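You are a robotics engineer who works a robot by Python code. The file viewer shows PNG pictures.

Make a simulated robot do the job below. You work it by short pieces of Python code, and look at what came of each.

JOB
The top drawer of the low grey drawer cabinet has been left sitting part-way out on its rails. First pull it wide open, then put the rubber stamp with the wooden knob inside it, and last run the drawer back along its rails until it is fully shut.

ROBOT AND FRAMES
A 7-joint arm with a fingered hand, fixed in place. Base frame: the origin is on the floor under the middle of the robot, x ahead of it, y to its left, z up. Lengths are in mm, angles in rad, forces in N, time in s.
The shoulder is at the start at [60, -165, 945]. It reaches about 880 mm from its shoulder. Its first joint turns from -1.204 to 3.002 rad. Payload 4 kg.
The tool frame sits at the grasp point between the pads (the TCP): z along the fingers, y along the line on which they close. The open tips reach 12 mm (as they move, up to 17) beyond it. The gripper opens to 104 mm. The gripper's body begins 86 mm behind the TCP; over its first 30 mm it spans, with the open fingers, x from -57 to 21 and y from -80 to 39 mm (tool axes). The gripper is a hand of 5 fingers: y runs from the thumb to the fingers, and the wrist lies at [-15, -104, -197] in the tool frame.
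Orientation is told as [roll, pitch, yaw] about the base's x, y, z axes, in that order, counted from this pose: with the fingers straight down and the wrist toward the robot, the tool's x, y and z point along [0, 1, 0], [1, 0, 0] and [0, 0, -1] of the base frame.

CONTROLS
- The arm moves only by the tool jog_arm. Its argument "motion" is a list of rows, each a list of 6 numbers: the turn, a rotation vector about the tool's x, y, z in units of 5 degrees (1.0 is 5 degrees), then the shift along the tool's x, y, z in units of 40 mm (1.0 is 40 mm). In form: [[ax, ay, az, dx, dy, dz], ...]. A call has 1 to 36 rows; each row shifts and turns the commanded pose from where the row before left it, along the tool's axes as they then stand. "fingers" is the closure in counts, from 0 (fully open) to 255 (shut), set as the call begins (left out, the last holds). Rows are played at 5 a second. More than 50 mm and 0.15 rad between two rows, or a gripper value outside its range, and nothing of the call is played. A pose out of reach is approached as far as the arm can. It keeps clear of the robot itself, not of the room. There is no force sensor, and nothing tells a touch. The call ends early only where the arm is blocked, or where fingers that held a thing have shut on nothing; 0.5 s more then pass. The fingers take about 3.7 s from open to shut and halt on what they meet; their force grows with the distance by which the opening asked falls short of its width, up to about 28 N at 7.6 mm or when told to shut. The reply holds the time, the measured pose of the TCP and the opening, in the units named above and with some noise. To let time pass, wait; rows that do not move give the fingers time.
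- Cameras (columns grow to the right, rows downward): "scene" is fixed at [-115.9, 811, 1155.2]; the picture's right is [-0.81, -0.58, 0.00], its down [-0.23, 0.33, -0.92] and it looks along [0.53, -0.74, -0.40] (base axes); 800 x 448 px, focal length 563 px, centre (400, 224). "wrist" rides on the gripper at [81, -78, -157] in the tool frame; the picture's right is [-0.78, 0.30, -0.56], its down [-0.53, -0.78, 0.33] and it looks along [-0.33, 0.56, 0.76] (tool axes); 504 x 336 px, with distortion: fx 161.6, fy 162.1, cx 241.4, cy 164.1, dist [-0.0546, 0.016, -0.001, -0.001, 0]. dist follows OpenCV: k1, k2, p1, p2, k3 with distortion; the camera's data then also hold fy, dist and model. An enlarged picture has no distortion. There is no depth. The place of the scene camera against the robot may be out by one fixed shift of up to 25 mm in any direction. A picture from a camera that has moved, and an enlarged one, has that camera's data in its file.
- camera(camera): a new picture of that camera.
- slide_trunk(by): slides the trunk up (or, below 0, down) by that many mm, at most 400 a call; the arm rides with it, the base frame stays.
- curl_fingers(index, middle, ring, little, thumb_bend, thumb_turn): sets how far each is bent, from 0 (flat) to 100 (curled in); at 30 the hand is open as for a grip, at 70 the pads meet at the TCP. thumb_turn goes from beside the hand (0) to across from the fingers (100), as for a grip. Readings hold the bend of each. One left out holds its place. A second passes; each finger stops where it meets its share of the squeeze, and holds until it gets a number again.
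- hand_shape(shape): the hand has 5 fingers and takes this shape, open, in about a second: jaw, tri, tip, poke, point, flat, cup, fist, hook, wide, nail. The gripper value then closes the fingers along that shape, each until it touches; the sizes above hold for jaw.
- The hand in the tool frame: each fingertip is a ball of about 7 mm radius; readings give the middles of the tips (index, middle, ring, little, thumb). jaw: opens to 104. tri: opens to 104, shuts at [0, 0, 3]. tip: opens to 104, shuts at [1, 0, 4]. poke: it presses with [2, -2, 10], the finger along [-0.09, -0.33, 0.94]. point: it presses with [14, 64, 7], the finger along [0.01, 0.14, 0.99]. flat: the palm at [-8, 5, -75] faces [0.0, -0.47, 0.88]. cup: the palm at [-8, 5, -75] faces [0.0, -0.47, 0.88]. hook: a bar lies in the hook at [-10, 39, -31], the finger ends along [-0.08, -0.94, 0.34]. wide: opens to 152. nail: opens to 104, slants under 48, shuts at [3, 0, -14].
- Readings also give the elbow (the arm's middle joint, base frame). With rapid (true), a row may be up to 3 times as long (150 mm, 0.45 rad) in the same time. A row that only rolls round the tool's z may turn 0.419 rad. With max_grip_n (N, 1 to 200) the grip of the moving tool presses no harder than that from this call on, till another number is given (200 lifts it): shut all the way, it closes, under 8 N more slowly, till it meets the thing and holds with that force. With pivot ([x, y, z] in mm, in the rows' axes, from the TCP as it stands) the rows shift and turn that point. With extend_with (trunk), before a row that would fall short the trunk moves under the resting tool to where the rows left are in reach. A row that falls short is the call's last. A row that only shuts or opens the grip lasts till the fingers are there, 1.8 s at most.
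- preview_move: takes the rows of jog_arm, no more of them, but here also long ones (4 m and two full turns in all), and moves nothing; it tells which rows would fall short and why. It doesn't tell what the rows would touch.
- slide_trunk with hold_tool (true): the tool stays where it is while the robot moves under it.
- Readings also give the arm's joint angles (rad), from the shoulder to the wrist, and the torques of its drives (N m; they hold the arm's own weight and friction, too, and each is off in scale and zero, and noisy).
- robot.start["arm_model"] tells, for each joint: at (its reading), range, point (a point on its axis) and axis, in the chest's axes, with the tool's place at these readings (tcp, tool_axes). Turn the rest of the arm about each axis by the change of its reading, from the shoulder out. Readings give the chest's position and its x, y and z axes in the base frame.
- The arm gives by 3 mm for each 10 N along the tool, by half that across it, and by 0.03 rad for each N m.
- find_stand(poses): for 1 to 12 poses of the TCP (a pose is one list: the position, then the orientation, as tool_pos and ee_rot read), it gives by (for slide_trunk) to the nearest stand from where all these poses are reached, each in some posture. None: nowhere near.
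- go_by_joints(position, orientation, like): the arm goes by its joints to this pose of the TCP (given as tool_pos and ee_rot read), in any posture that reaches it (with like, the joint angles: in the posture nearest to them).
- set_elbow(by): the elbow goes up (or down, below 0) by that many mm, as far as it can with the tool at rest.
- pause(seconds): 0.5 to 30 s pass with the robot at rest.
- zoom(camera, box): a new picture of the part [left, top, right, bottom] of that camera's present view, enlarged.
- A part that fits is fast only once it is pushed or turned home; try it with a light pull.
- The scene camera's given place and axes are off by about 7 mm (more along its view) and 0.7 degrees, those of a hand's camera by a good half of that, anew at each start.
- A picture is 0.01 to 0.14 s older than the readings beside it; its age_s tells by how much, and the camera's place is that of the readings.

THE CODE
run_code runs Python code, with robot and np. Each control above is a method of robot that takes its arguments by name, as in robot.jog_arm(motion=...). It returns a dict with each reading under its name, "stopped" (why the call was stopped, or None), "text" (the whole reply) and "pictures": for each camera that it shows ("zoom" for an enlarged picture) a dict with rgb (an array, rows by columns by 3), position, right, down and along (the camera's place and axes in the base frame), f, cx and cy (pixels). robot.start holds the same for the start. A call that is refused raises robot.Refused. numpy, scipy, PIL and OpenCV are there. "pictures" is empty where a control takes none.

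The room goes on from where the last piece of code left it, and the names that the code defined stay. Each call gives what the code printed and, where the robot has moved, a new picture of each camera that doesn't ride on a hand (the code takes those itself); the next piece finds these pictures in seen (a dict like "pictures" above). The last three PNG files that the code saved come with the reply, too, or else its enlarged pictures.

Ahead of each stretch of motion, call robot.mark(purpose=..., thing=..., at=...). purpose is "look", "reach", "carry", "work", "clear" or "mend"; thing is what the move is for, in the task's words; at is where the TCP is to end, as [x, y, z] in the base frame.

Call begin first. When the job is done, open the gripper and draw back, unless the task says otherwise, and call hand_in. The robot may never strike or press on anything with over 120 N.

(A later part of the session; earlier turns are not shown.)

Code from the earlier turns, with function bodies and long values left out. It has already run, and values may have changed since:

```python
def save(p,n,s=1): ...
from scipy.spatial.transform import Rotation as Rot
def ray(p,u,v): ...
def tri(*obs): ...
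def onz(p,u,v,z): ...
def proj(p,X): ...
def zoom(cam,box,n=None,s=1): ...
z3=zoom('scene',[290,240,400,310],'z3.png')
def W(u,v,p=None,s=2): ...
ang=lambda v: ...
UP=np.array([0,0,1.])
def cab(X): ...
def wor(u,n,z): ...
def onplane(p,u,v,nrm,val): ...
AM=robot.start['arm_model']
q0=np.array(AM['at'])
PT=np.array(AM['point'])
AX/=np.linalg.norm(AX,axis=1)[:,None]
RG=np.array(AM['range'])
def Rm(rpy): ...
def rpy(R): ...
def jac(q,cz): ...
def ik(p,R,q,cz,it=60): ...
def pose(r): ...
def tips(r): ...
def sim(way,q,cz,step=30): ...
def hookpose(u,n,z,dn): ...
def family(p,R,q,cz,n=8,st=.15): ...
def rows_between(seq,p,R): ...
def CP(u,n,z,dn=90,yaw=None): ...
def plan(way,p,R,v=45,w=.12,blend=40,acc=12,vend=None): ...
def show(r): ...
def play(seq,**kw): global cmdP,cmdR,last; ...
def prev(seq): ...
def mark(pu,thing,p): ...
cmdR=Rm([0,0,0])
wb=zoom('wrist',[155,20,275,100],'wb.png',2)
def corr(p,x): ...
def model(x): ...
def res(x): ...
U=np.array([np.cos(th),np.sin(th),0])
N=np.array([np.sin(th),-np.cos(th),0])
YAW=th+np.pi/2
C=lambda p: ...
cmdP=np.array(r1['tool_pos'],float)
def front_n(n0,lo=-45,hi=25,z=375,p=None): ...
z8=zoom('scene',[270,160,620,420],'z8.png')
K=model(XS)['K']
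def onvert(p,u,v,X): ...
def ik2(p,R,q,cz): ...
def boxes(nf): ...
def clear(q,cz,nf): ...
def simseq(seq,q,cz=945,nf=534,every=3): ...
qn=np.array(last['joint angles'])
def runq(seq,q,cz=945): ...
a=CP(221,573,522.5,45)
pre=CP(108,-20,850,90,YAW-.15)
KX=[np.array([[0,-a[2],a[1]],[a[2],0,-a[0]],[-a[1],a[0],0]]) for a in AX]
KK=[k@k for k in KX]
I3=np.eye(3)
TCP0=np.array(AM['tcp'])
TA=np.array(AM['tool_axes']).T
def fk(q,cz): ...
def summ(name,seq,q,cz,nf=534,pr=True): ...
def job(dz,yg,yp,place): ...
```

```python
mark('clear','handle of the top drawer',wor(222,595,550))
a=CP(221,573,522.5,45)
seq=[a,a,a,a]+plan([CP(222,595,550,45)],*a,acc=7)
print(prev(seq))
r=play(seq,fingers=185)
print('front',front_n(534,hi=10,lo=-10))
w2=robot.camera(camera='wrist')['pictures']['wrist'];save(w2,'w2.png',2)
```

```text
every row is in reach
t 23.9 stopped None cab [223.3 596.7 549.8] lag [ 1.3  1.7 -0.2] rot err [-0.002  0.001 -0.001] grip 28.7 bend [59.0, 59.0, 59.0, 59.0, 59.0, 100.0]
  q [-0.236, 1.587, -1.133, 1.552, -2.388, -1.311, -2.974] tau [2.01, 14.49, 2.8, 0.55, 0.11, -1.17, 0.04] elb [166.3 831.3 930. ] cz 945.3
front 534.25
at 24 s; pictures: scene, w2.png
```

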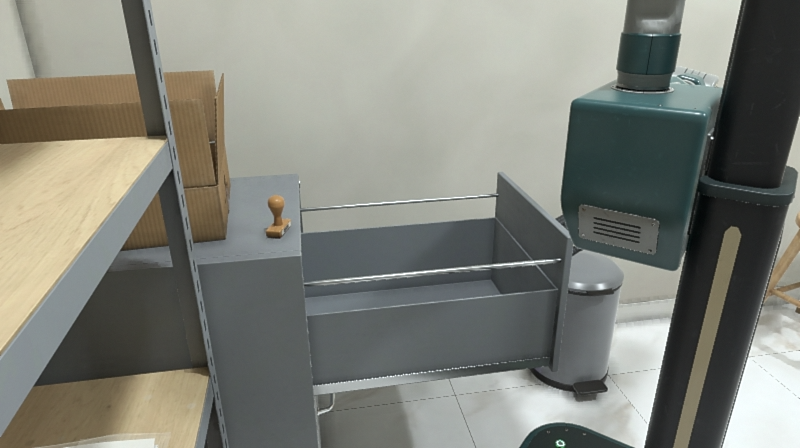

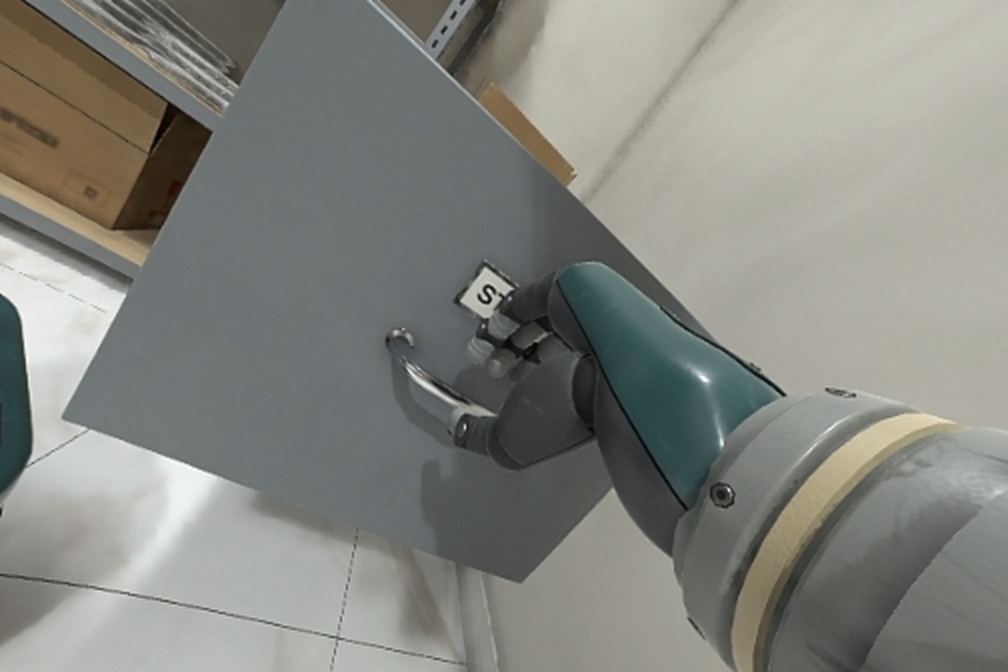

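```python
mark('reach','rubber stamp with the wooden knob',wor(103,-38.8,773))
r=robot.slide_trunk(by=160);last=r
cmdP=cmdP+160*UP;show(r)
yg=YAW-.15
seq=plan([CP(228,575,756,45),CP(235,380,765,50),CP(135,30,850,86,yg),CP(104,-33,832,90,yg)],cmdP,cmdR,blend=20,v=42)
print(prev(seq))
q=simseq(seq,np.array(r['joint angles']),r['chest position'][2],every=1)
w3=robot.camera(camera='wrist')['pictures']['wrist'];save(w3,'w3.png',2)
```

```text
t 26.5 stopped None cab [223.3 595.  709.7] lag [ 1.3  0.  -0.3] rot err [-0.002  0.003 -0.002] grip 28.7 bend [59.0, 59.0, 59.0, 59.0, 59.0, 100.0]
  q [-0.187, 1.587, -1.182, 1.553, -2.388, -1.312, -2.974] tau [1.97, 14.99, 2.68, 0.94, 0.21, -1.12, -0.02] elb [ 169.6  833.3 1092.2] cz 1104.0
every row is in reach
0 [223. 592. 717.] [-0.18  1.6  -1.18  1.57 -2.38 -1.31 -2.97] e0.000 elb [ 170.  831. 1095.] (119, 'hand', 'front')
1 [225. 583. 735.] [-0.18  1.65 -1.17  1.63 -2.36 -1.29 -2.97] e0.000 elb [ 172.  828. 1112.] (123, 'hand', 'front')
2 [228. 560. 754.] [-0.15  1.7  -1.15  1.72 -2.34 -1.22 -2.96] e0.000 elb [ 174.  826. 1130.] (121, 'hand', 'front')
3 [230. 520. 758.] [-0.11  1.69 -1.08  1.79 -2.34 -1.07 -2.94] e0.000 elb [ 174.  826. 1127.] (106, 'hand', 'front')
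4 [231. 479. 760.] [-0.06  1.66 -1.01  1.85 -2.35 -0.91 -2.91] e0.000 elb [ 174.  827. 1116.] (98, 'hand', 'front')
5 [233. 439. 762.] [-0.02  1.6  -0.94  1.89 -2.39 -0.74 -2.87] e0.000 elb [ 174.  827. 1096.] (100, 'hand', 'front')
6 [234. 399. 764.] [ 0.04  1.52 -0.88  1.91 -2.45 -0.57 -2.8 ] e0.000 elb [ 174.  824. 1071.] (109, 'hand', 'front')
7 [229. 359. 770.] [ 0.13  1.44 -0.85  1.96 -2.53 -0.36 -2.71] e0.000 elb [ 177.  816. 1047.] (125, 'wrist', 'front')
8 [218. 321. 779.] [ 0.31  1.37 -0.93  2.03 -2.64 -0.12 -2.57] e0.000 elb [ 184.  802. 1028.] (144, 'wrist', 'front')
9 [207. 283. 788.] [ 0.62  1.3  -1.17  2.07 -2.66  0.08 -2.49] e0.000 elb [ 202.  773. 1020.] (171, 'wrist', 'front')
10 [197. 246. 798.] [ 0.81  1.19 -1.28  2.08 -2.57  0.28 -2.52] e0.000 elb [ 220.  736. 1010.] (205, 'wrist', 'front')
11 [186. 208. 807.] [ 0.92  1.07 -1.31  2.06 -2.49  0.47 -2.53] e0.000 elb [233. 694. 999.] (239, 'fore', 'front')
12 [175. 170. 816.] [ 1.01  0.93 -1.32  2.01 -2.44  0.64 -2.53] e0.000 elb [242. 645. 993.] (244, 'hand', 'cab')
13 [164. 132. 825.] [ 1.09  0.79 -1.33  1.93 -2.38  0.79 -2.52] e0.000 elb [246. 594. 992.] (223, 'hand', 'cab')
14 [153.  94. 834.] [ 1.17  0.64 -1.34  1.82 -2.32  0.9  -2.53] e0.000 elb [243. 541. 997.] (202, 'hand', 'box')
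15 [142.  56. 843.] [ 1.23  0.5  -1.35  1.68 -2.26  0.99 -2.54] e0.000 elb [ 234.  490. 1007.] (158, 'hand', 'box')
16 [129.  19. 845.] [ 1.28  0.35 -1.37  1.52 -2.21  1.04 -2.56] e0.000 elb [ 216.  443. 1015.] (115, 'hand', 'box')
17 [116.  -9. 839.] [ 1.29  0.25 -1.38  1.39 -2.19  1.05 -2.59] e0.000 elb [ 198.  411. 1017.] (85, 'hand', 'box')
18 [108. -26. 834.] [ 1.3   0.18 -1.38  1.3  -2.18  1.05 -2.61] e0.000 elb [ 184.  392. 1018.] (66, 'hand', 'box')
19 [104. -33. 832.] [ 1.3   0.15 -1.39  1.26 -2.17  1.05 -2.62] e0.000 elb [ 178.  384. 1018.] (58, 'hand', 'box')
at 26 s; pictures: scene, w3.png
```

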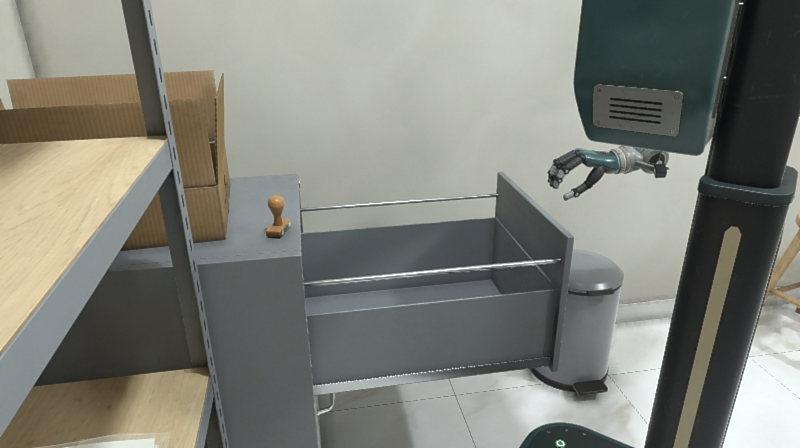

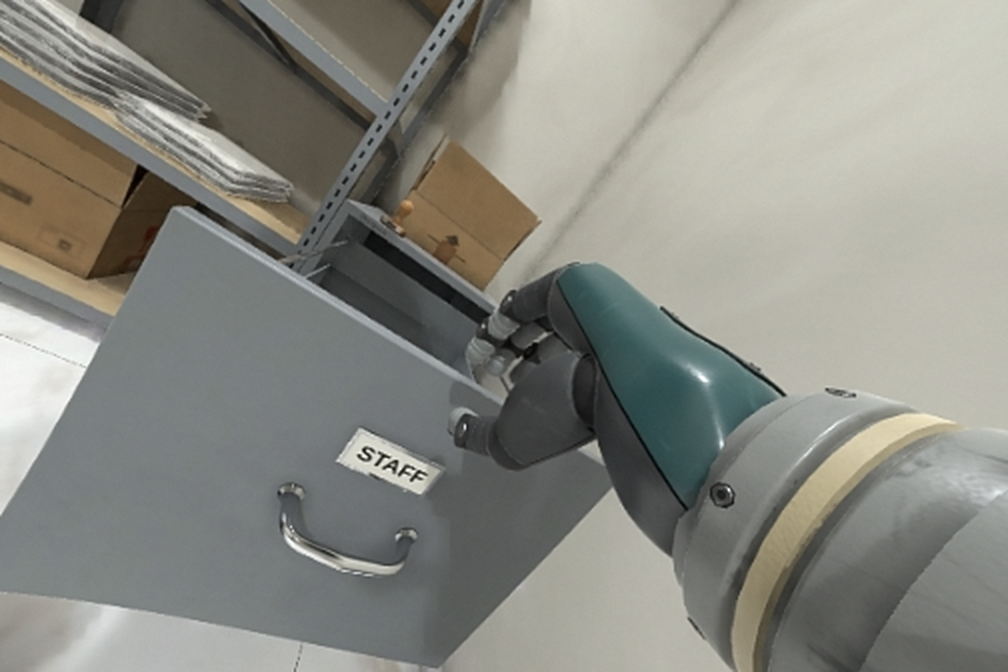

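```python
seq=plan([CP(228,575,756,45),CP(235,380,765,50),CP(128,15,838,87,yg),CP(101.5,-37,817,90,yg)],cmdP,cmdR,blend=20,v=42,vend=9)
pv=prev(seq);print(pv)
if 'every row' in pv:
    r=play(seq,fingers=120);r2=r
    print(r['fingertips'])
    w4=robot.camera(camera='wrist')['pictures']['wrist'];save(w4,'w4.png',2)
    we=zoom('wrist',[150,140,300,260],'we.png',2)
    z9=zoom('scene',[200,150,360,250],'z9.png')
    print([proj(C(z9),t).round() for t in tips(r)],[(proj(C(we),t)*2+.5).round() for t in list(tips(r))+[K]])
```

```text
every row is in reach
t 31.0 stopped None cab [102.  -35.9 816.5] lag [ 0.5  1.1 -0.5] rot err [-0.003  0.001  0.   ] grip 54.2 bend [49.0, 49.0, 49.0, 49.0, 49.0, 100.0]
  q [1.267, 0.134, -1.368, 1.248, -2.211, 1.038, -2.625] tau [19.24, -1.08, 7.35, 2.97, -0.47, -0.66, 0.04] elb [ 172.3  382.8 1006.2] cz 1103.9
[[6.3, 34.5, 4.5], [-10.9, 34.0, 4.3], [-26.3, 35.1, 0.2], [-42.2, 36.8, -13.7], [-0.1, -35.5, 2.9]]
[array([293., 157.]), array([303., 142.]), array([307., 121.]), array([307.,  78.]), array([465., 145.])] [array([586., 168.]), array([640., 205.]), array([698., 228.]), array([784., 240.]), array([510., 467.]), array([495., 328.])]
at 31 s; pictures: scene, w4.png, we.png, z9.png
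```

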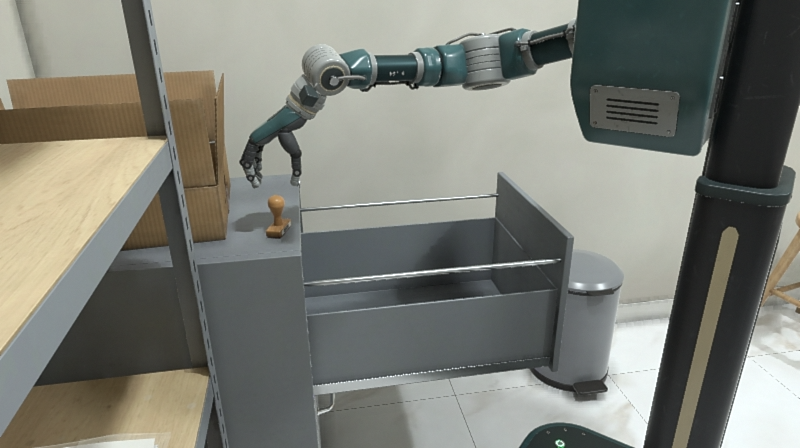

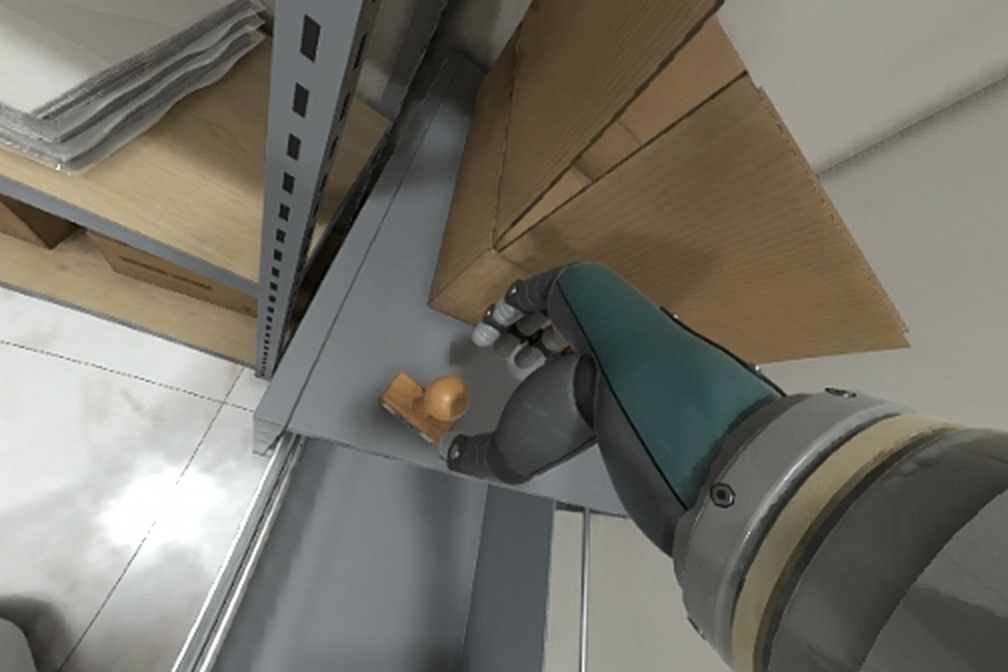

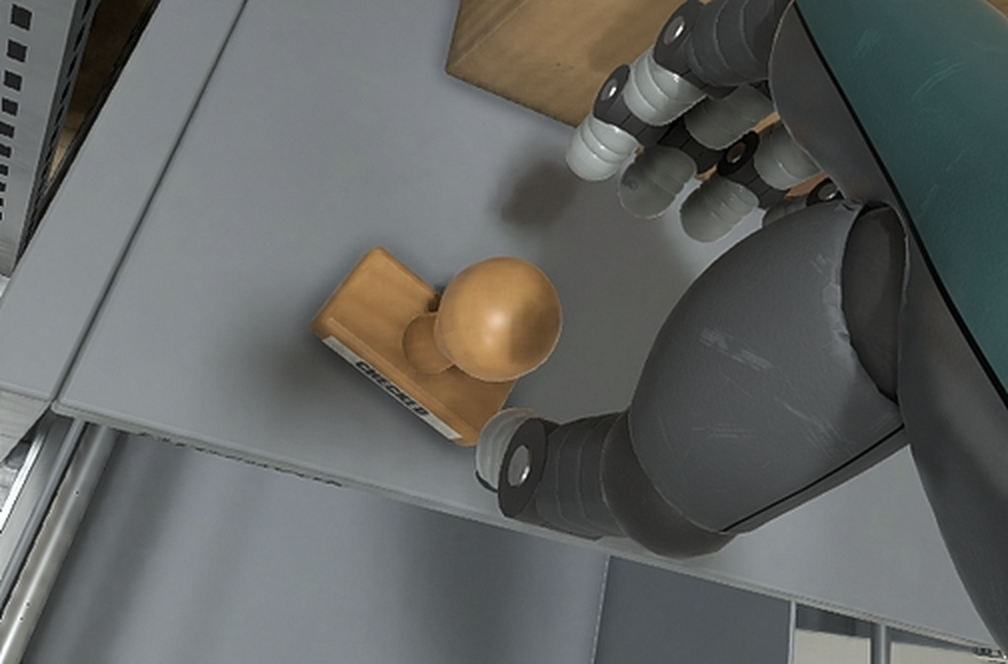

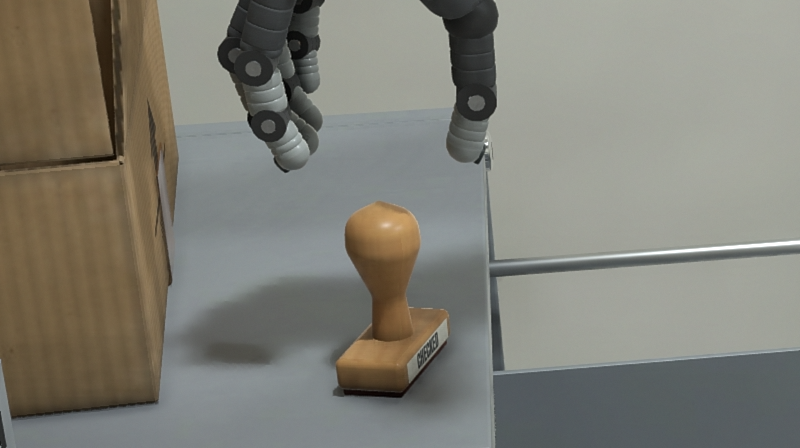

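```python
print(cab(tri(W(499,319,C(we)),(C(z9),382,238),W(716,272,C(wb)))[0]))
Rg=cmdR.copy();Pg=K+2.3*Rg[:,0]-0.8*U-0.5*N;Pg[2]=773.5
mark('reach','rubber stamp with the wooden knob',Pg)
seq=plan([(Pg,Rg)],cmdP,cmdR,v=20,acc=8,vend=6)
r=play(seq,fingers=135)
r=play([(Pg,Rg)]*5,fingers=255,max_grip_n=12);r3=r
print(r['fingertips'])
we=zoom('wrist',[150,140,300,260],'we.png',2)
z9=zoom('scene',[200,150,360,250],'z9.png')
```

```text
[105.1 -40.  773.4]
t 32.3 stopped None cab [103.  -39.1 774.1] lag [0.9 0.5 0.6] rot err [-0.003  0.001  0.   ] grip 48.3 bend [51.0, 52.0, 51.0, 51.0, 51.0, 100.0]
  q [1.21, 0.115, -1.405, 1.183, -2.248, 0.956, -2.634] tau [18.86, -2.2, 7.14, 3.08, -0.46, -0.73, 0.04] elb [163.4 383.3 987.9] cz 1103.9
t 34.7 stopped None cab [102.6 -38.4 772.9] lag [ 0.5  1.2 -0.6] rot err [-0.003  0.001  0.   ] grip 23.5 bend [63.0, 61.0, 66.0, 67.0, 59.0, 100.0]
  q [1.211, 0.115, -1.403, 1.183, -2.248, 0.956, -2.634] tau [18.68, -2.18, 6.68, 2.72, -0.33, -0.54, -0.03] elb [165.5 385.3 988.9] cz 1103.9
[[6.0, 16.7, 4.1], [-11.1, 17.6, 4.0], [-27.4, 12.0, 1.7], [-43.5, 14.7, -13.3], [1.1, -22.2, 2.9]]
at 35 s; pictures: scene, we.png, z9.png
```

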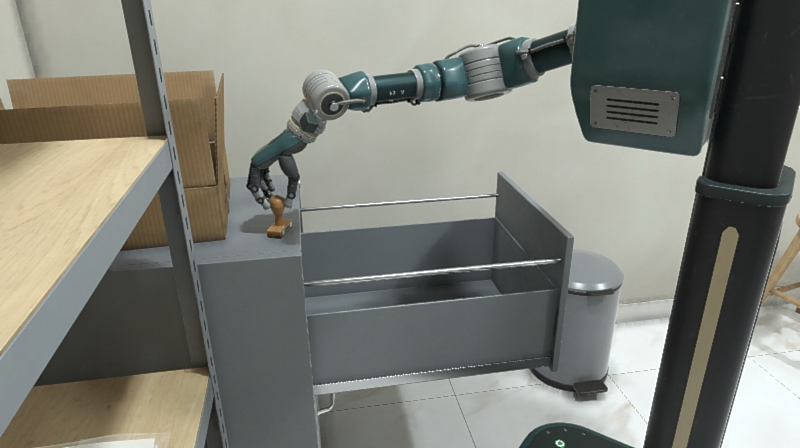

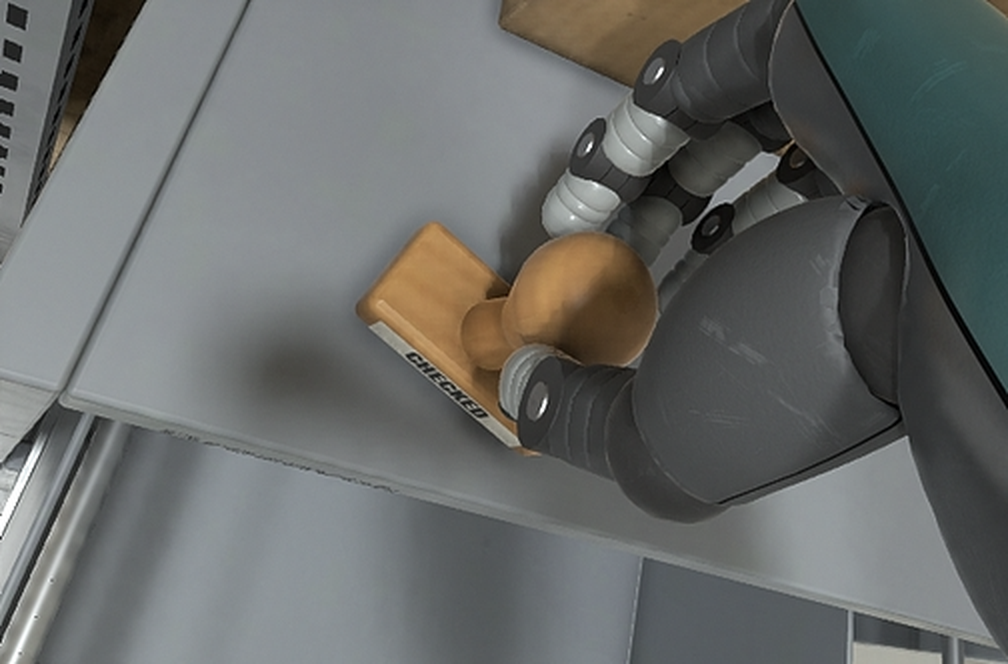

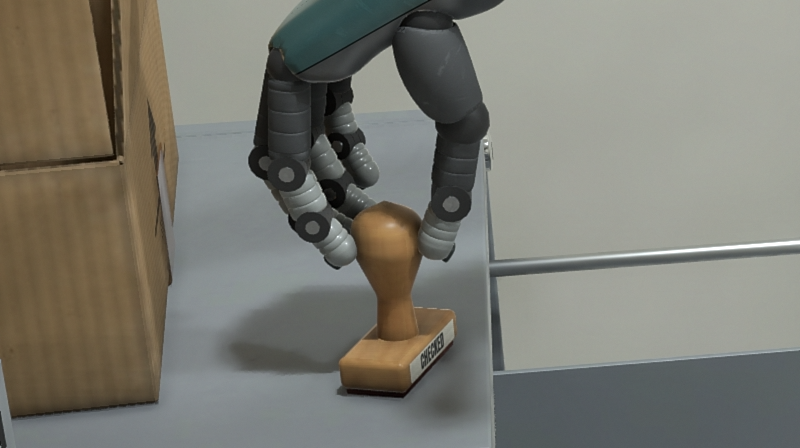

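```python
def line_un(obs):
    # a line along N: least squares in the (u,z) plane
    A=[];b=[]
    for o in obs:
        oo,d=ray(*o);c=cab(oo);dd=np.array([d@U,d[2]]);dd/=np.linalg.norm(dd);nr=np.array([-dd[1],dd[0]]);A.append(nr);b.append(nr@c[[0,2]])
    x=np.linalg.lstsq(np.array(A),np.array(b),rcond=None)[0];return x.round(1),(np.array(A)@x-b).round(1)
print('floor/far wall edge',line_un([W(640,560,C(we)),W(631,660,C(we)),(C(z3),150,370),(C(z8),165,238),(C(z8),480,206)]))
qn=np.array(last['joint angles']);cz=1104
for pl,yp in (((210,200),yg),((215,230),yg),((210,220),yg-.2),((205,250),yg-.2)):
    print(pl,yp)
    c=cab(cmdP)
    s3=plan([CP(c[0]+2,c[1]+4,812,90,yg),CP(pl[0]-35,pl[1]-90,812,90,yg),CP(pl[0],pl[1],700,90,yp),CP(*pl,432,90,yp)],cmdP,cmdR,blend=14,v=35,acc=7)
    q=summ('carry',s3,qn,cz);P=fk(q,cz)[2]
    print('   fore-front',min(np.linalg.norm((cab(P[3]+(P[5]-P[3])*s)-[0,520,685])[1:]) for s in np.linspace(0,1,30)))
    s4=plan([CP(*pl,560,90,yp),CP(225,400,760,55),CP(230,600,760,45),CP(225,585,650,45),CP(222,555,645,45)],*s3[-1],blend=22);q=summ('out',s4,q,cz)
    s5=plan([CP(222,20,645,45)],*s4[-1]);q=summ('push',s5,q,cz,nf=lambda p:cab(p)[1]-20)
```

```text
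floor/far wall edge (array([432.9, 365.9]), array([ 1.4, -1.5, -0.4,  1.1, -0.7]))
(210, 200) 0.6330134667229993
   carry 22 [ 0.83  0.36 -1.91  0.79 -1.98  0.04 -2.91] err 0.000 lim 0.07 dq 0.14 elb [163. 500. 880.] (40, 'cam', 'rodL')
   fore-front 135.41067166217
   out 20 [ 0.04  1.37 -1.32  1.4  -2.45 -1.22 -2.94] err 0.000 lim 0.06 dq 0.22 elb [ 164.  822. 1018.] (40, 'cam', 'rodL')
   push 16 [ 0.8   0.34 -1.36  0.84 -2.64 -0.44 -2.67] err 0.000 lim 0.06 dq 0.13 elb [160. 495. 879.] (52, 'hand', 'cab')
(215, 230) 0.6330134667229993
   carry 23 [ 0.77  0.46 -1.78  0.88 -2.16  0.07 -2.86] err 0.000 lim 0.12 dq 0.13 elb [171. 535. 876.] (45, 'cam', 'rodL')
   fore-front 108.59875689896272
   out 19 [ 0.09  1.37 -1.38  1.4  -2.43 -1.23 -2.95] err 0.000 lim 0.05 dq 0.23 elb [ 166.  819. 1019.] (45, 'cam', 'rodL')
   push 16 [ 0.81  0.35 -1.39  0.84 -2.6  -0.44 -2.69] err 0.000 lim 0.05 dq 0.13 elb [162. 494. 881.] (52, 'hand', 'cab')
(210, 220) 0.4330134667229993
   carry 23 [ 0.61  0.44 -1.44  0.93 -2.75  0.26 -2.4 ] err 0.000 lim 0.10 dq 0.13 elb [145. 554. 848.] (27, 'cam', 'rodL')
   fore-front 95.04830350932095
   out 20 [-0.33  1.33 -0.85  1.4  -2.59 -1.16 -2.86] err 0.000 lim 0.00 dq 0.34 elb [ 143.  838. 1009.] (27, 'cam', 'rodL')
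   push 16 [ 0.77  0.34 -1.29  0.84 -2.75 -0.42 -2.61] err 0.000 lim 0.04 dq 0.13 elb [156. 497. 874.] (52, 'hand', 'cab')
(205, 250) 0.4330134667229993
   carry 24 [ 0.55  0.52 -1.39  1.04 -2.84  0.28 -2.36] err 0.000 lim 0.02 dq 0.12 elb [147. 586. 846.] (22, 'cam', 'rodL')
   fore-front 72.92091606665403
   out 19 [-0.32  1.33 -0.86  1.4  -2.59 -1.16 -2.86] err 0.000 lim 0.00 dq 0.39 elb [ 143.  838. 1009.] (22, 'cam', 'rodL')
   push 16 [ 0.77  0.34 -1.3   0.84 -2.75 -0.42 -2.61] err 0.000 lim 0.04 dq 0.13 elb [156. 497. 874.] (52, 'hand', 'cab')
at 35 s; pictures: none, as the robot has not moved
```

```python
pl=(216,198);yp=yg-.07;c=cab(cmdP)
seq=plan([CP(c[0]+2,c[1]+4,812,90,yg),CP(pl[0]-35,pl[1]-90,806,90,yg),CP(pl[0],pl[1],690,90,yp),CP(*pl,535,90,yp)],cmdP,cmdR,blend=14,v=35,acc=7)
pv=prev(seq+[CP(*pl,z,90,yp) for z in (500,460,425)]);print(len(seq),pv)
if 'every row' in pv:
    mark('carry','rubber stamp with the wooden knob',wor(*pl,430))
    r=play(seq);r4=r
    print(r['fingertips'])
    w5=robot.camera(camera='wrist')['pictures']['wrist'];save(w5,'w5.png',2)
    wf=zoom('wrist',[150,140,300,260],'wf.png',2)
    z10=zoom('scene',[310,220,470,320],'z10.png')
```

```text
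19 every row is in reach
t 38.9 stopped None cab [216.  196.9 534.8] lag [ 0.  -1.1 -0.2] rot err [ 0.001 -0.003 -0.002] grip 23.2 bend [62.0, 61.0, 66.0, 67.0, 59.0, 100.0]
  q [0.756, 0.611, -1.447, 1.297, -2.477, 0.461, -2.669] tau [13.47, 2.75, 6.46, 3.83, -0.29, -0.58, 0.04] elb [194.5 580.8 895. ] cz 1106.2
[[6.0, 16.7, 4.1], [-11.1, 17.6, 4.0], [-27.4, 12.0, 1.7], [-43.5, 14.7, -13.3], [1.1, -22.2, 2.9]]
at 39 s; pictures: scene, w5.png, wf.png, z10.png
```

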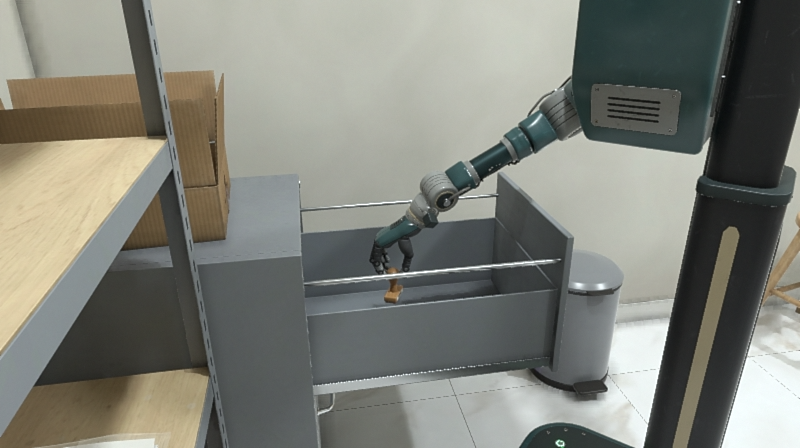

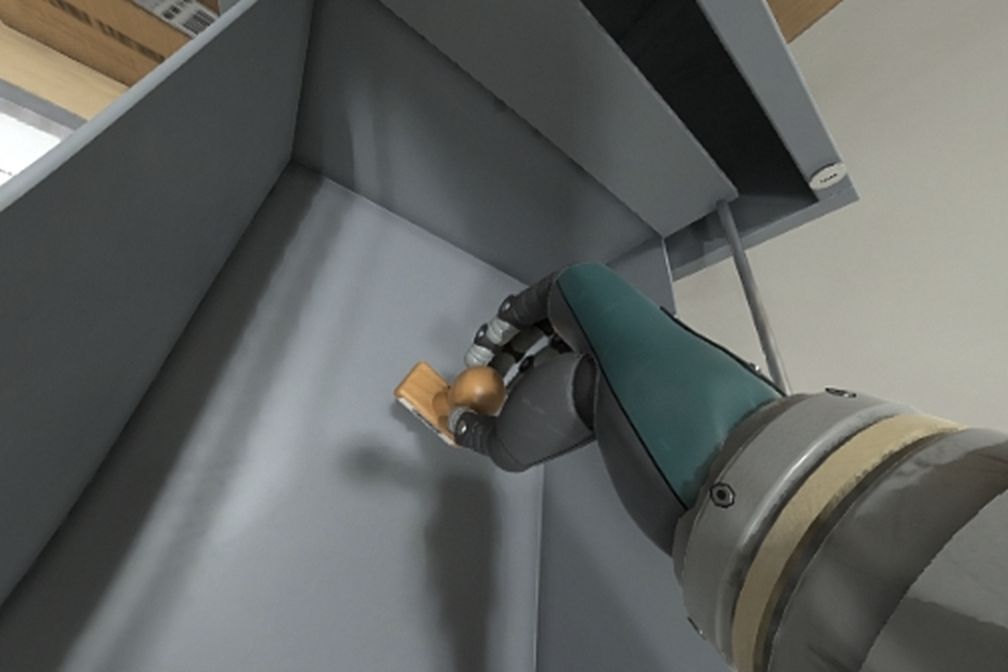

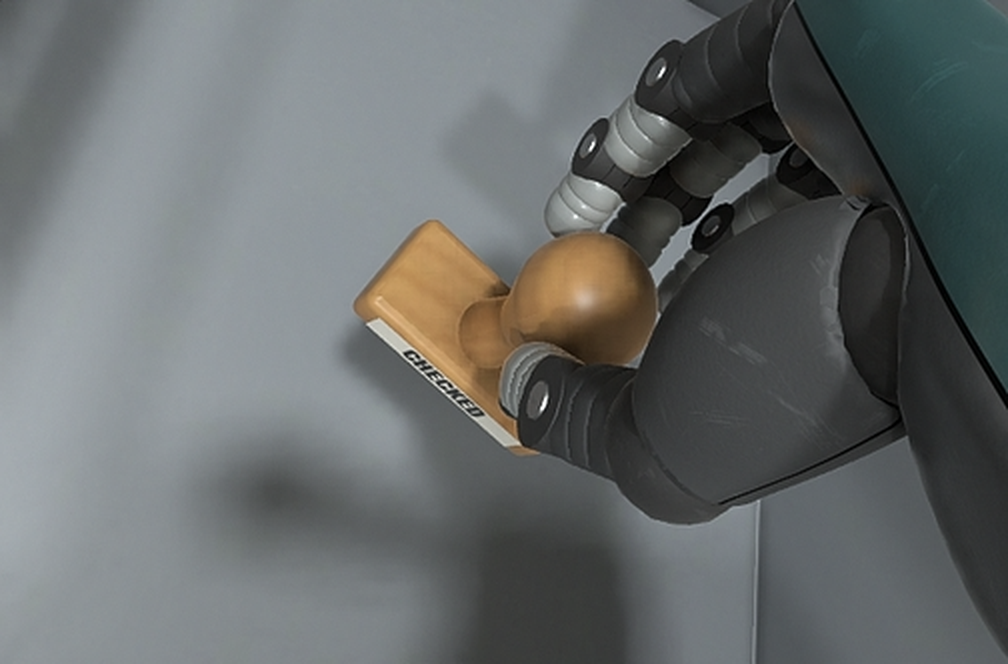

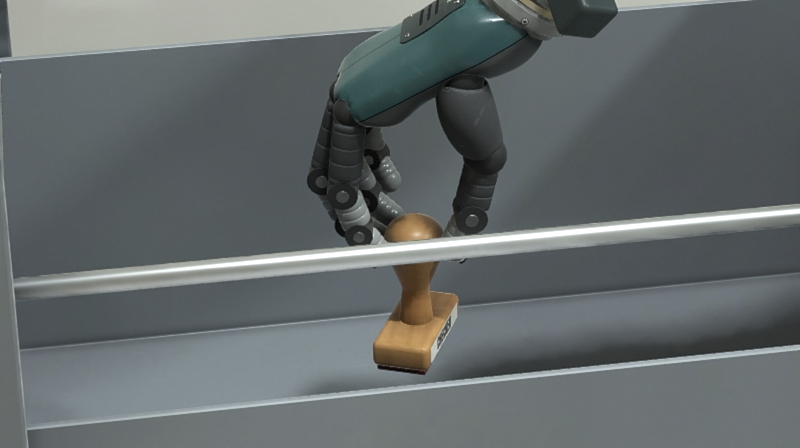

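```python
print('far edge',line_un([W(640,560,C(we)),W(631,660,C(we)),W(759,505,C(wf)),W(755,655,C(wf)),(C(z3),150,370),(C(z10),30,348),(C(z10),790,274)]))
print('near edge',[cab(onz(*W(*q,p=C(w5)),366)).tolist() for q in [(293,160),(150,378),(0,607)]])
print('stamp base',cab(onplane(C(z10),425,375,U,216-27)))
seq=plan([CP(*pl,429,90,yp)],cmdP,cmdR,v=25,acc=9,vend=3)
print([round(x[0][2]) for x in seq],prev(seq))
q=summ('down',seq,np.array(last['joint angles']),1106)
```

```text
far edge (array([432.6, 366.4]), array([ 1.5, -1.4, -0.1, -0.1, -0.1, -0.1,  0.3]))
near edge [[40.6, -52.6, 366.0], [36.3, 207.7, 366.0], [38.8, 336.8, 366.0]]
stamp base [189.  200.1 471.4]
[530, 516, 496, 479, 464, 452, 442, 435, 431, 429] every row is in reach
   down 10 [ 0.76  0.35 -1.75  0.75 -2.14  0.09 -2.83] err 0.000 lim 0.17 dq 0.09 elb [152. 505. 869.] (41, 'cam', 'rodL')
at 39 s; pictures: scene
```

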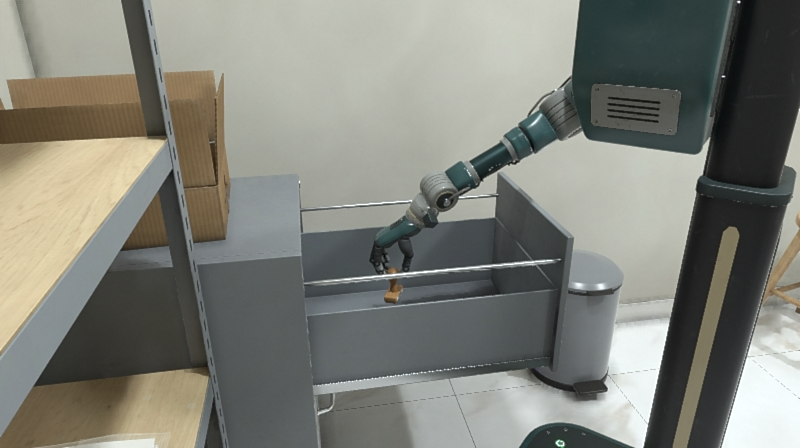

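```python
r=play(seq);r5=r
print(r['fingertips'])
wg=zoom('wrist',[150,140,300,260],'wg.png',2)
w6=robot.camera(camera='wrist')['pictures']['wrist'];save(w6,'w6.png',2)
z10=zoom('scene',[310,220,470,320],'z10.png')
```

```text
t 41.4 stopped None cab [216.8 198.2 431.2] lag [0.8 0.2 2.2] rot err [-0.001 -0.002 -0.002] grip 23.2 bend [63.0, 62.0, 66.0, 67.0, 59.0, 100.0]
  q [0.78, 0.361, -1.766, 0.778, -2.299, 0.096, -2.66] tau [12.94, 0.72, 3.12, 1.09, -0.05, -0.3, -0.04] elb [157.  505.7 873.5] cz 1105.1
[[6.3, 15.5, 4.5], [-11.1, 17.6, 4.0], [-27.4, 12.0, 1.7], [-43.5, 14.7, -13.3], [-0.1, -21.9, 3.4]]
at 41 s; pictures: scene, wg.png, w6.png, z10.png
```

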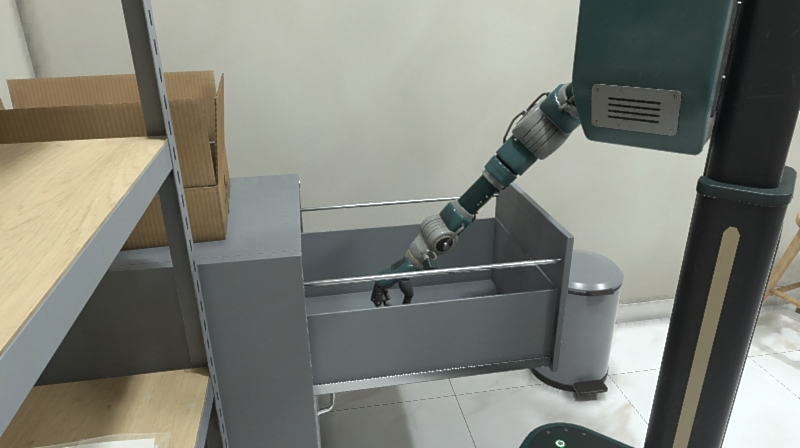

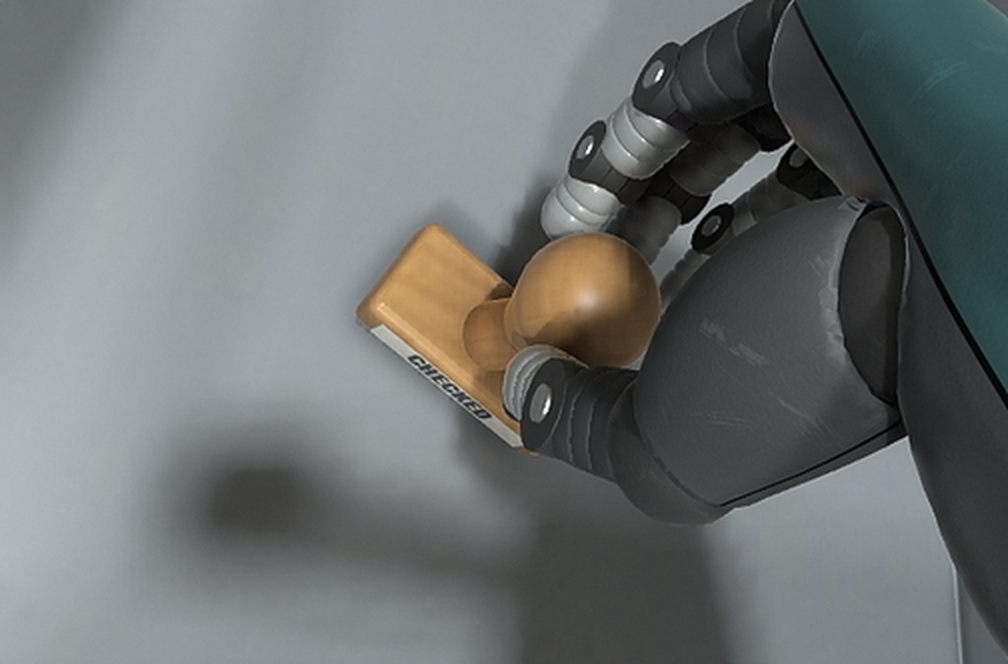

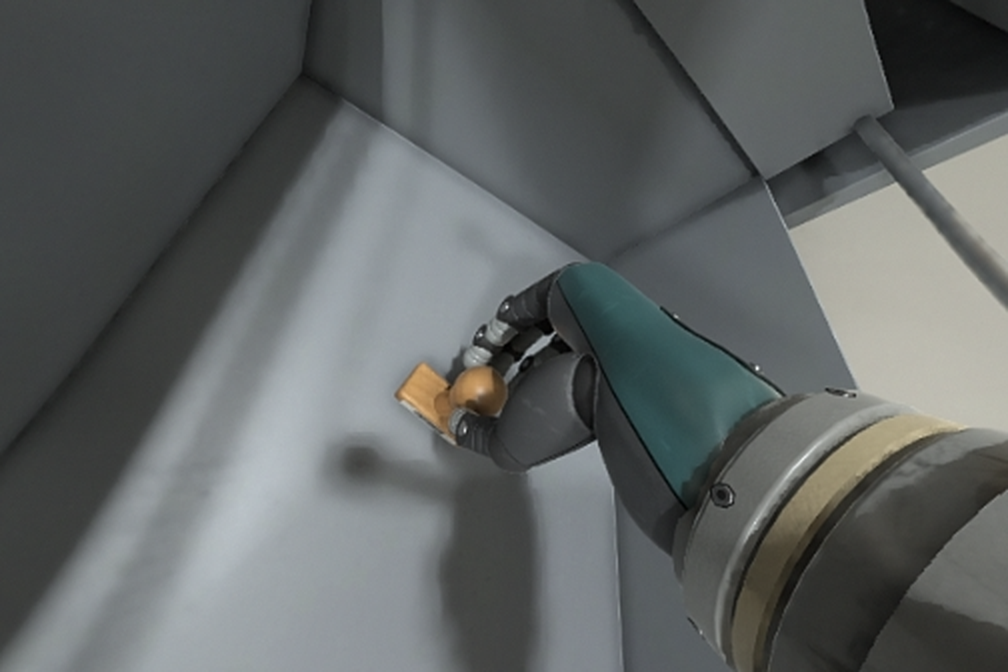

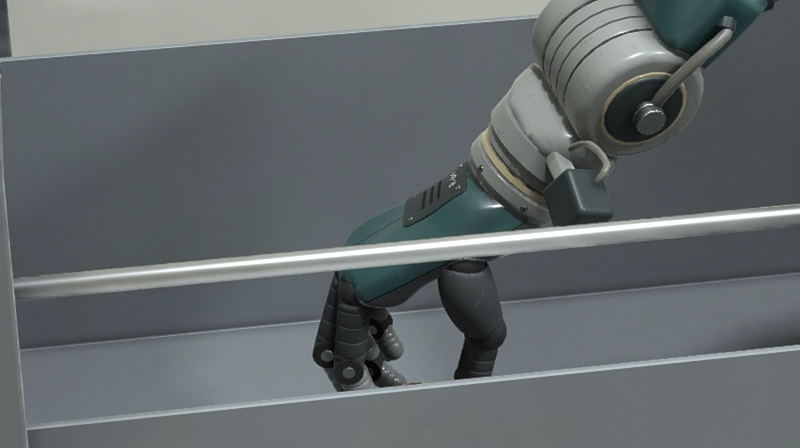

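```python
a=CP(*pl,431,90,yp)
sA=[a]*5+plan([CP(pl[0],pl[1]+2,510,90,yp),CP(220,270,680,76,yp+.08)],*a,blend=14,v=38,acc=8,vend=14)
qn=np.array(last['joint angles'])
q=summ('lift',sA,qn,1105)
sB=plan([CP(224,390,760,56),CP(222,590,758,45),CP(216,596,690,45),CP(212,580,622,45)],*sA[-1],blend=14,v=40,acc=14,vend=9)
q=simseq(sB,q,1105,every=1)
summ('push',plan([CP(212,20,622,45)],*sB[-1]),q,1105,nf=lambda p:cab(p)[1]-22)
pv=prev(sA[4:]+sB+[CP(212,300,622,45),CP(212,15,622,45)]);print(pv)
if 'every row' in pv:
    mark('clear','rubber stamp with the wooden knob',sA[-1][0])
    r=play(sA,fingers=125)
    w7=robot.camera(camera='wrist')['pictures']['wrist'];save(w7,'w7.png',2)
    c=proj(C(w7),wor(218,199,400));wh=zoom('wrist',[int(c[0]-40),int(c[1]-27),int(c[0]+40),int(c[1]+27)],'wh.png',2)
    z10=zoom('scene',[350,275,440,325],'z10.png')
```

```text
lift 16 [ 0.75  1.08 -1.38  1.86 -2.63  0.34 -2.51] err 0.000 lim 0.23 dq 0.16 elb [218. 712. 978.] (41, 'cam', 'rodL')
0 [220. 278. 685.] [ 0.74  1.11 -1.37  1.88 -2.64  0.3  -2.51] e0.000 elb [216. 721. 983.] (130, 'wrist', 'front')
1 [221. 296. 697.] [ 0.68  1.19 -1.34  1.92 -2.68  0.21 -2.49] e0.000 elb [210. 744. 995.] (123, 'wrist', 'front')
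2 [222. 325. 717.] [ 0.54  1.29 -1.22  1.96 -2.76  0.05 -2.45] e0.000 elb [ 197.  778. 1014.] (118, 'wrist', 'front')
3 [223. 356. 737.] [ 0.23  1.39 -0.93  1.98 -2.73 -0.13 -2.51] e0.000 elb [ 180.  808. 1033.] (117, 'hand', 'front')
4 [224. 388. 756.] [-0.02  1.5  -0.76  1.98 -2.54 -0.35 -2.71] e0.000 elb [ 174.  824. 1066.] (116, 'hand', 'front')
5 [224. 424. 760.] [-0.13  1.6  -0.78  1.96 -2.38 -0.56 -2.86] e0.000 elb [ 175.  825. 1100.] (107, 'hand', 'front')
6 [223. 462. 759.] [-0.18  1.68 -0.86  1.93 -2.32 -0.76 -2.93] e0.000 elb [ 177.  823. 1123.] (101, 'hand', 'front')
7 [223. 499. 759.] [-0.21  1.72 -0.94  1.88 -2.3  -0.94 -2.97] e0.000 elb [ 178.  821. 1136.] (102, 'hand', 'front')
8 [222. 536. 758.] [-0.24  1.74 -1.02  1.81 -2.3  -1.11 -2.99] e0.000 elb [ 178.  820. 1141.] (113, 'hand', 'front')
9 [222. 573. 757.] [-0.26  1.74 -1.09  1.73 -2.31 -1.26 -3.  ] e0.000 elb [ 178.  820. 1140.] (132, 'hand', 'front')
10 [220. 592. 731.] [-0.28  1.65 -1.11  1.61 -2.35 -1.32 -2.99] e0.000 elb [ 173.  827. 1110.] (127, 'hand', 'front')
11 [216. 594. 694.] [-0.27  1.53 -1.1   1.51 -2.41 -1.31 -2.97] e0.000 elb [ 165.  834. 1072.] (109, 'hand', 'front')
12 [214. 590. 663.] [-0.25  1.43 -1.08  1.42 -2.46 -1.28 -2.95] e0.000 elb [ 157.  835. 1040.] (93, 'hand', 'front')
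13 [213. 585. 642.] [-0.23  1.36 -1.07  1.35 -2.51 -1.27 -2.93] e0.000 elb [ 150.  834. 1016.] (84, 'hand', 'front')
14 [212. 581. 628.] [-0.21  1.31 -1.07  1.31 -2.53 -1.27 -2.91] e0.000 elb [ 146.  832. 1001.] (80, 'hand', 'front')
15 [212. 580. 622.] [-0.2   1.29 -1.07  1.29 -2.55 -1.27 -2.91] e0.000 elb [144. 831. 995.] (78, 'hand', 'front')
   push 16 [ 0.75  0.28 -1.31  0.74 -2.72 -0.49 -2.65] err 0.000 lim 0.10 dq 0.14 elb [142. 485. 867.] (52, 'hand', 'cab')
every row is in reach
t 45.0 stopped None cab [221.  272.1 681. ] lag [1.  2.1 1. ] rot err [ 0.005 -0.     0.001] grip 53.0 bend [50.0, 50.0, 50.0, 49.0, 50.0, 100.0]
  q [0.791, 1.086, -1.426, 1.876, -2.667, 0.349, -2.461] tau [10.92, 5.81, 6.55, 3.37, -0.19, -0.81, -0.05] elb [223.1 712.2 981.4] cz 1106.1
at 45 s; pictures: scene, w7.png, wh.png, z10.png
```

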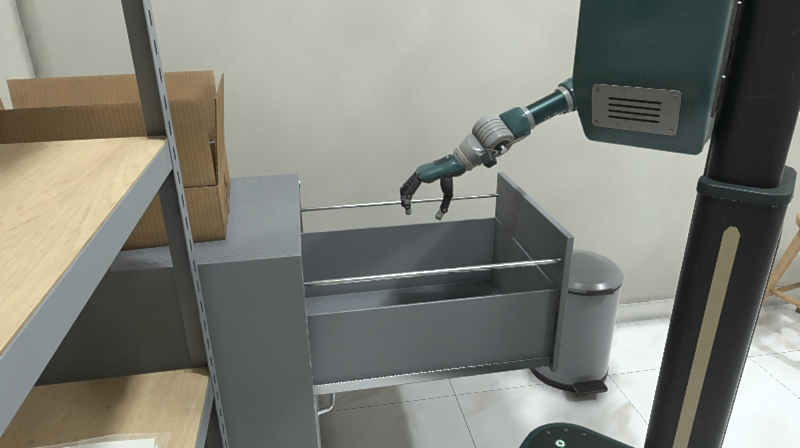

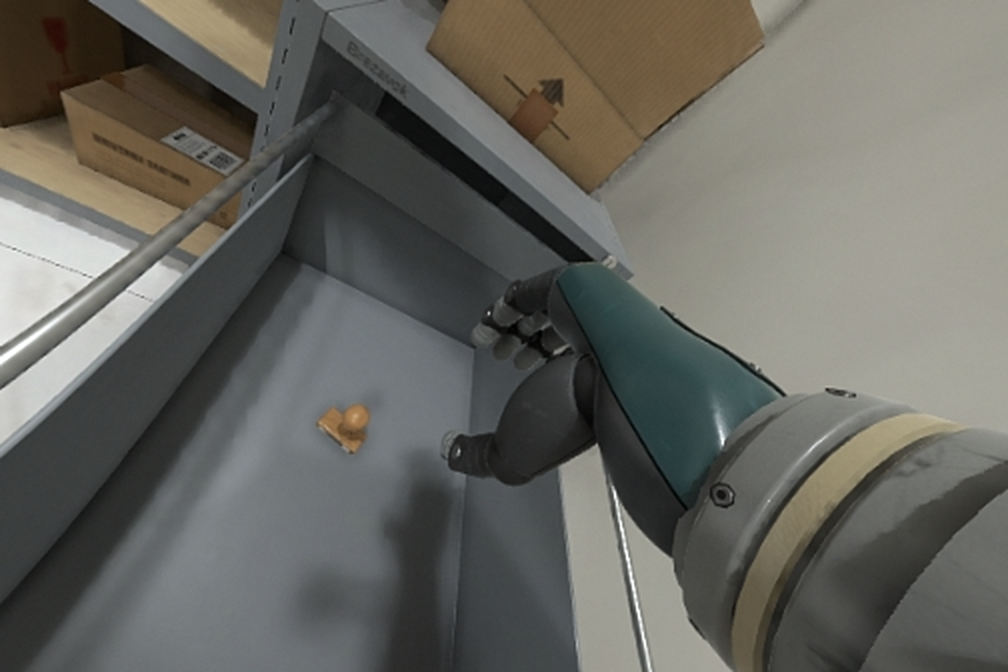

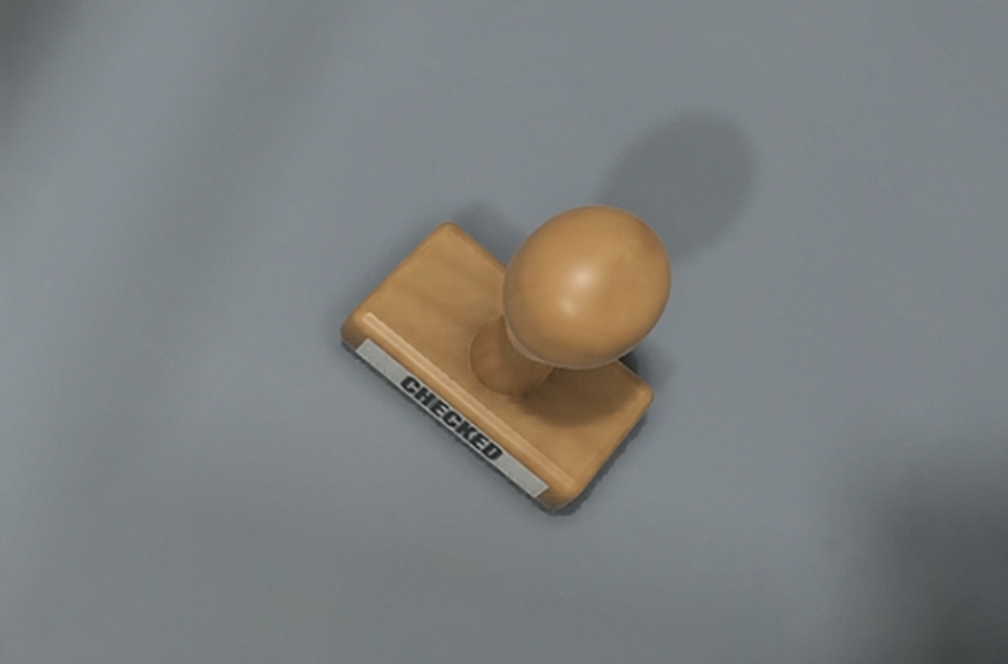

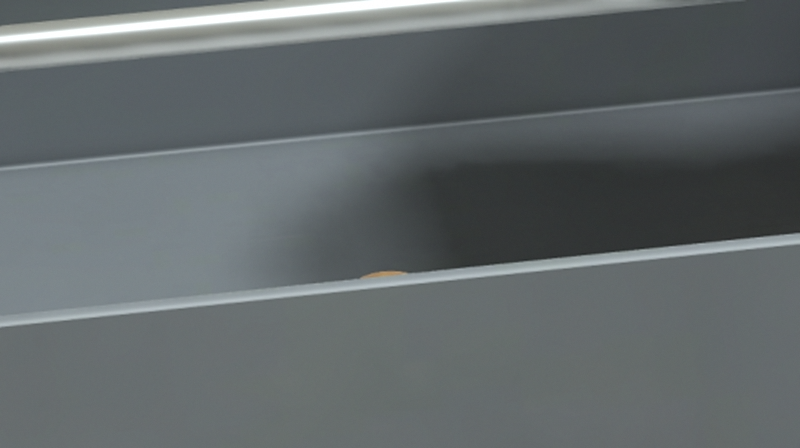

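```python
sB=plan([CP(224,390,748,56),CP(222,592,744,45),CP(216,594,680,45),CP(212,570,624,45)],cmdP,cmdR,blend=14,v=40,acc=14,vend=8)
q=summ('over',sB,np.array(last['joint angles']),1106)
print([cab(x[0]).round().tolist() for x in sB])
pv=prev(sB+[CP(212,300,624,45),CP(212,15,624,45)]);print(pv)
if 'every row' in pv:
    mark('reach','front of the top drawer',sB[-1][0])
    r=play(sB,fingers=235,max_grip_n=200)
    print('front',front_n(534,hi=10,lo=-10),[cab(t).tolist() for t in tips(r)])
    w8=robot.camera(camera='wrist')['pictures']['wrist'];save(w8,'w8.png',2)
    z11=zoom('scene',[490,180,620,260],'z11.png')
```

```text
over 15 [-0.29  1.27 -0.92  1.31 -2.6  -1.22 -2.88] err 0.000 lim 0.00 dq 0.37 elb [137. 836. 993.] (68, 'hand', 'front')
[[220.0, 278.0, 685.0], [221.0, 299.0, 696.0], [222.0, 332.0, 715.0], [223.0, 366.0, 734.0], [224.0, 403.0, 747.0], [224.0, 443.0, 747.0], [223.0, 482.0, 746.0], [223.0, 522.0, 745.0], [222.0, 562.0, 744.0], [220.0, 592.0, 726.0], [217.0, 593.0, 689.0], [215.0, 586.0, 661.0], [213.0, 578.0, 642.0], [212.0, 572.0, 629.0], [212.0, 570.0, 624.0]]
every row is in reach
t 48.3 stopped None cab [215.  572.1 625.4] lag [3.  2.1 1.4] rot err [ 0.     0.    -0.001] grip 7.7 bend [67.0, 67.0, 67.0, 67.0, 67.0, 100.0]
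  q [-0.084, 1.316, -1.211, 1.325, -2.489, -1.25, -2.946] tau [2.5, 14.65, 3.3, 1.2, 0.22, -1.03, -0.05] elb [151.4 824.7 999.6] cz 1106.3
front 534.25 [[209.1, 561.5, 629.8], [226.3, 562.8, 630.6], [242.5, 563.8, 633.0], [257.8, 570.1, 643.9], [215.1, 577.9, 615.6]]
at 48 s; pictures: scene, w8.png, z11.png
```

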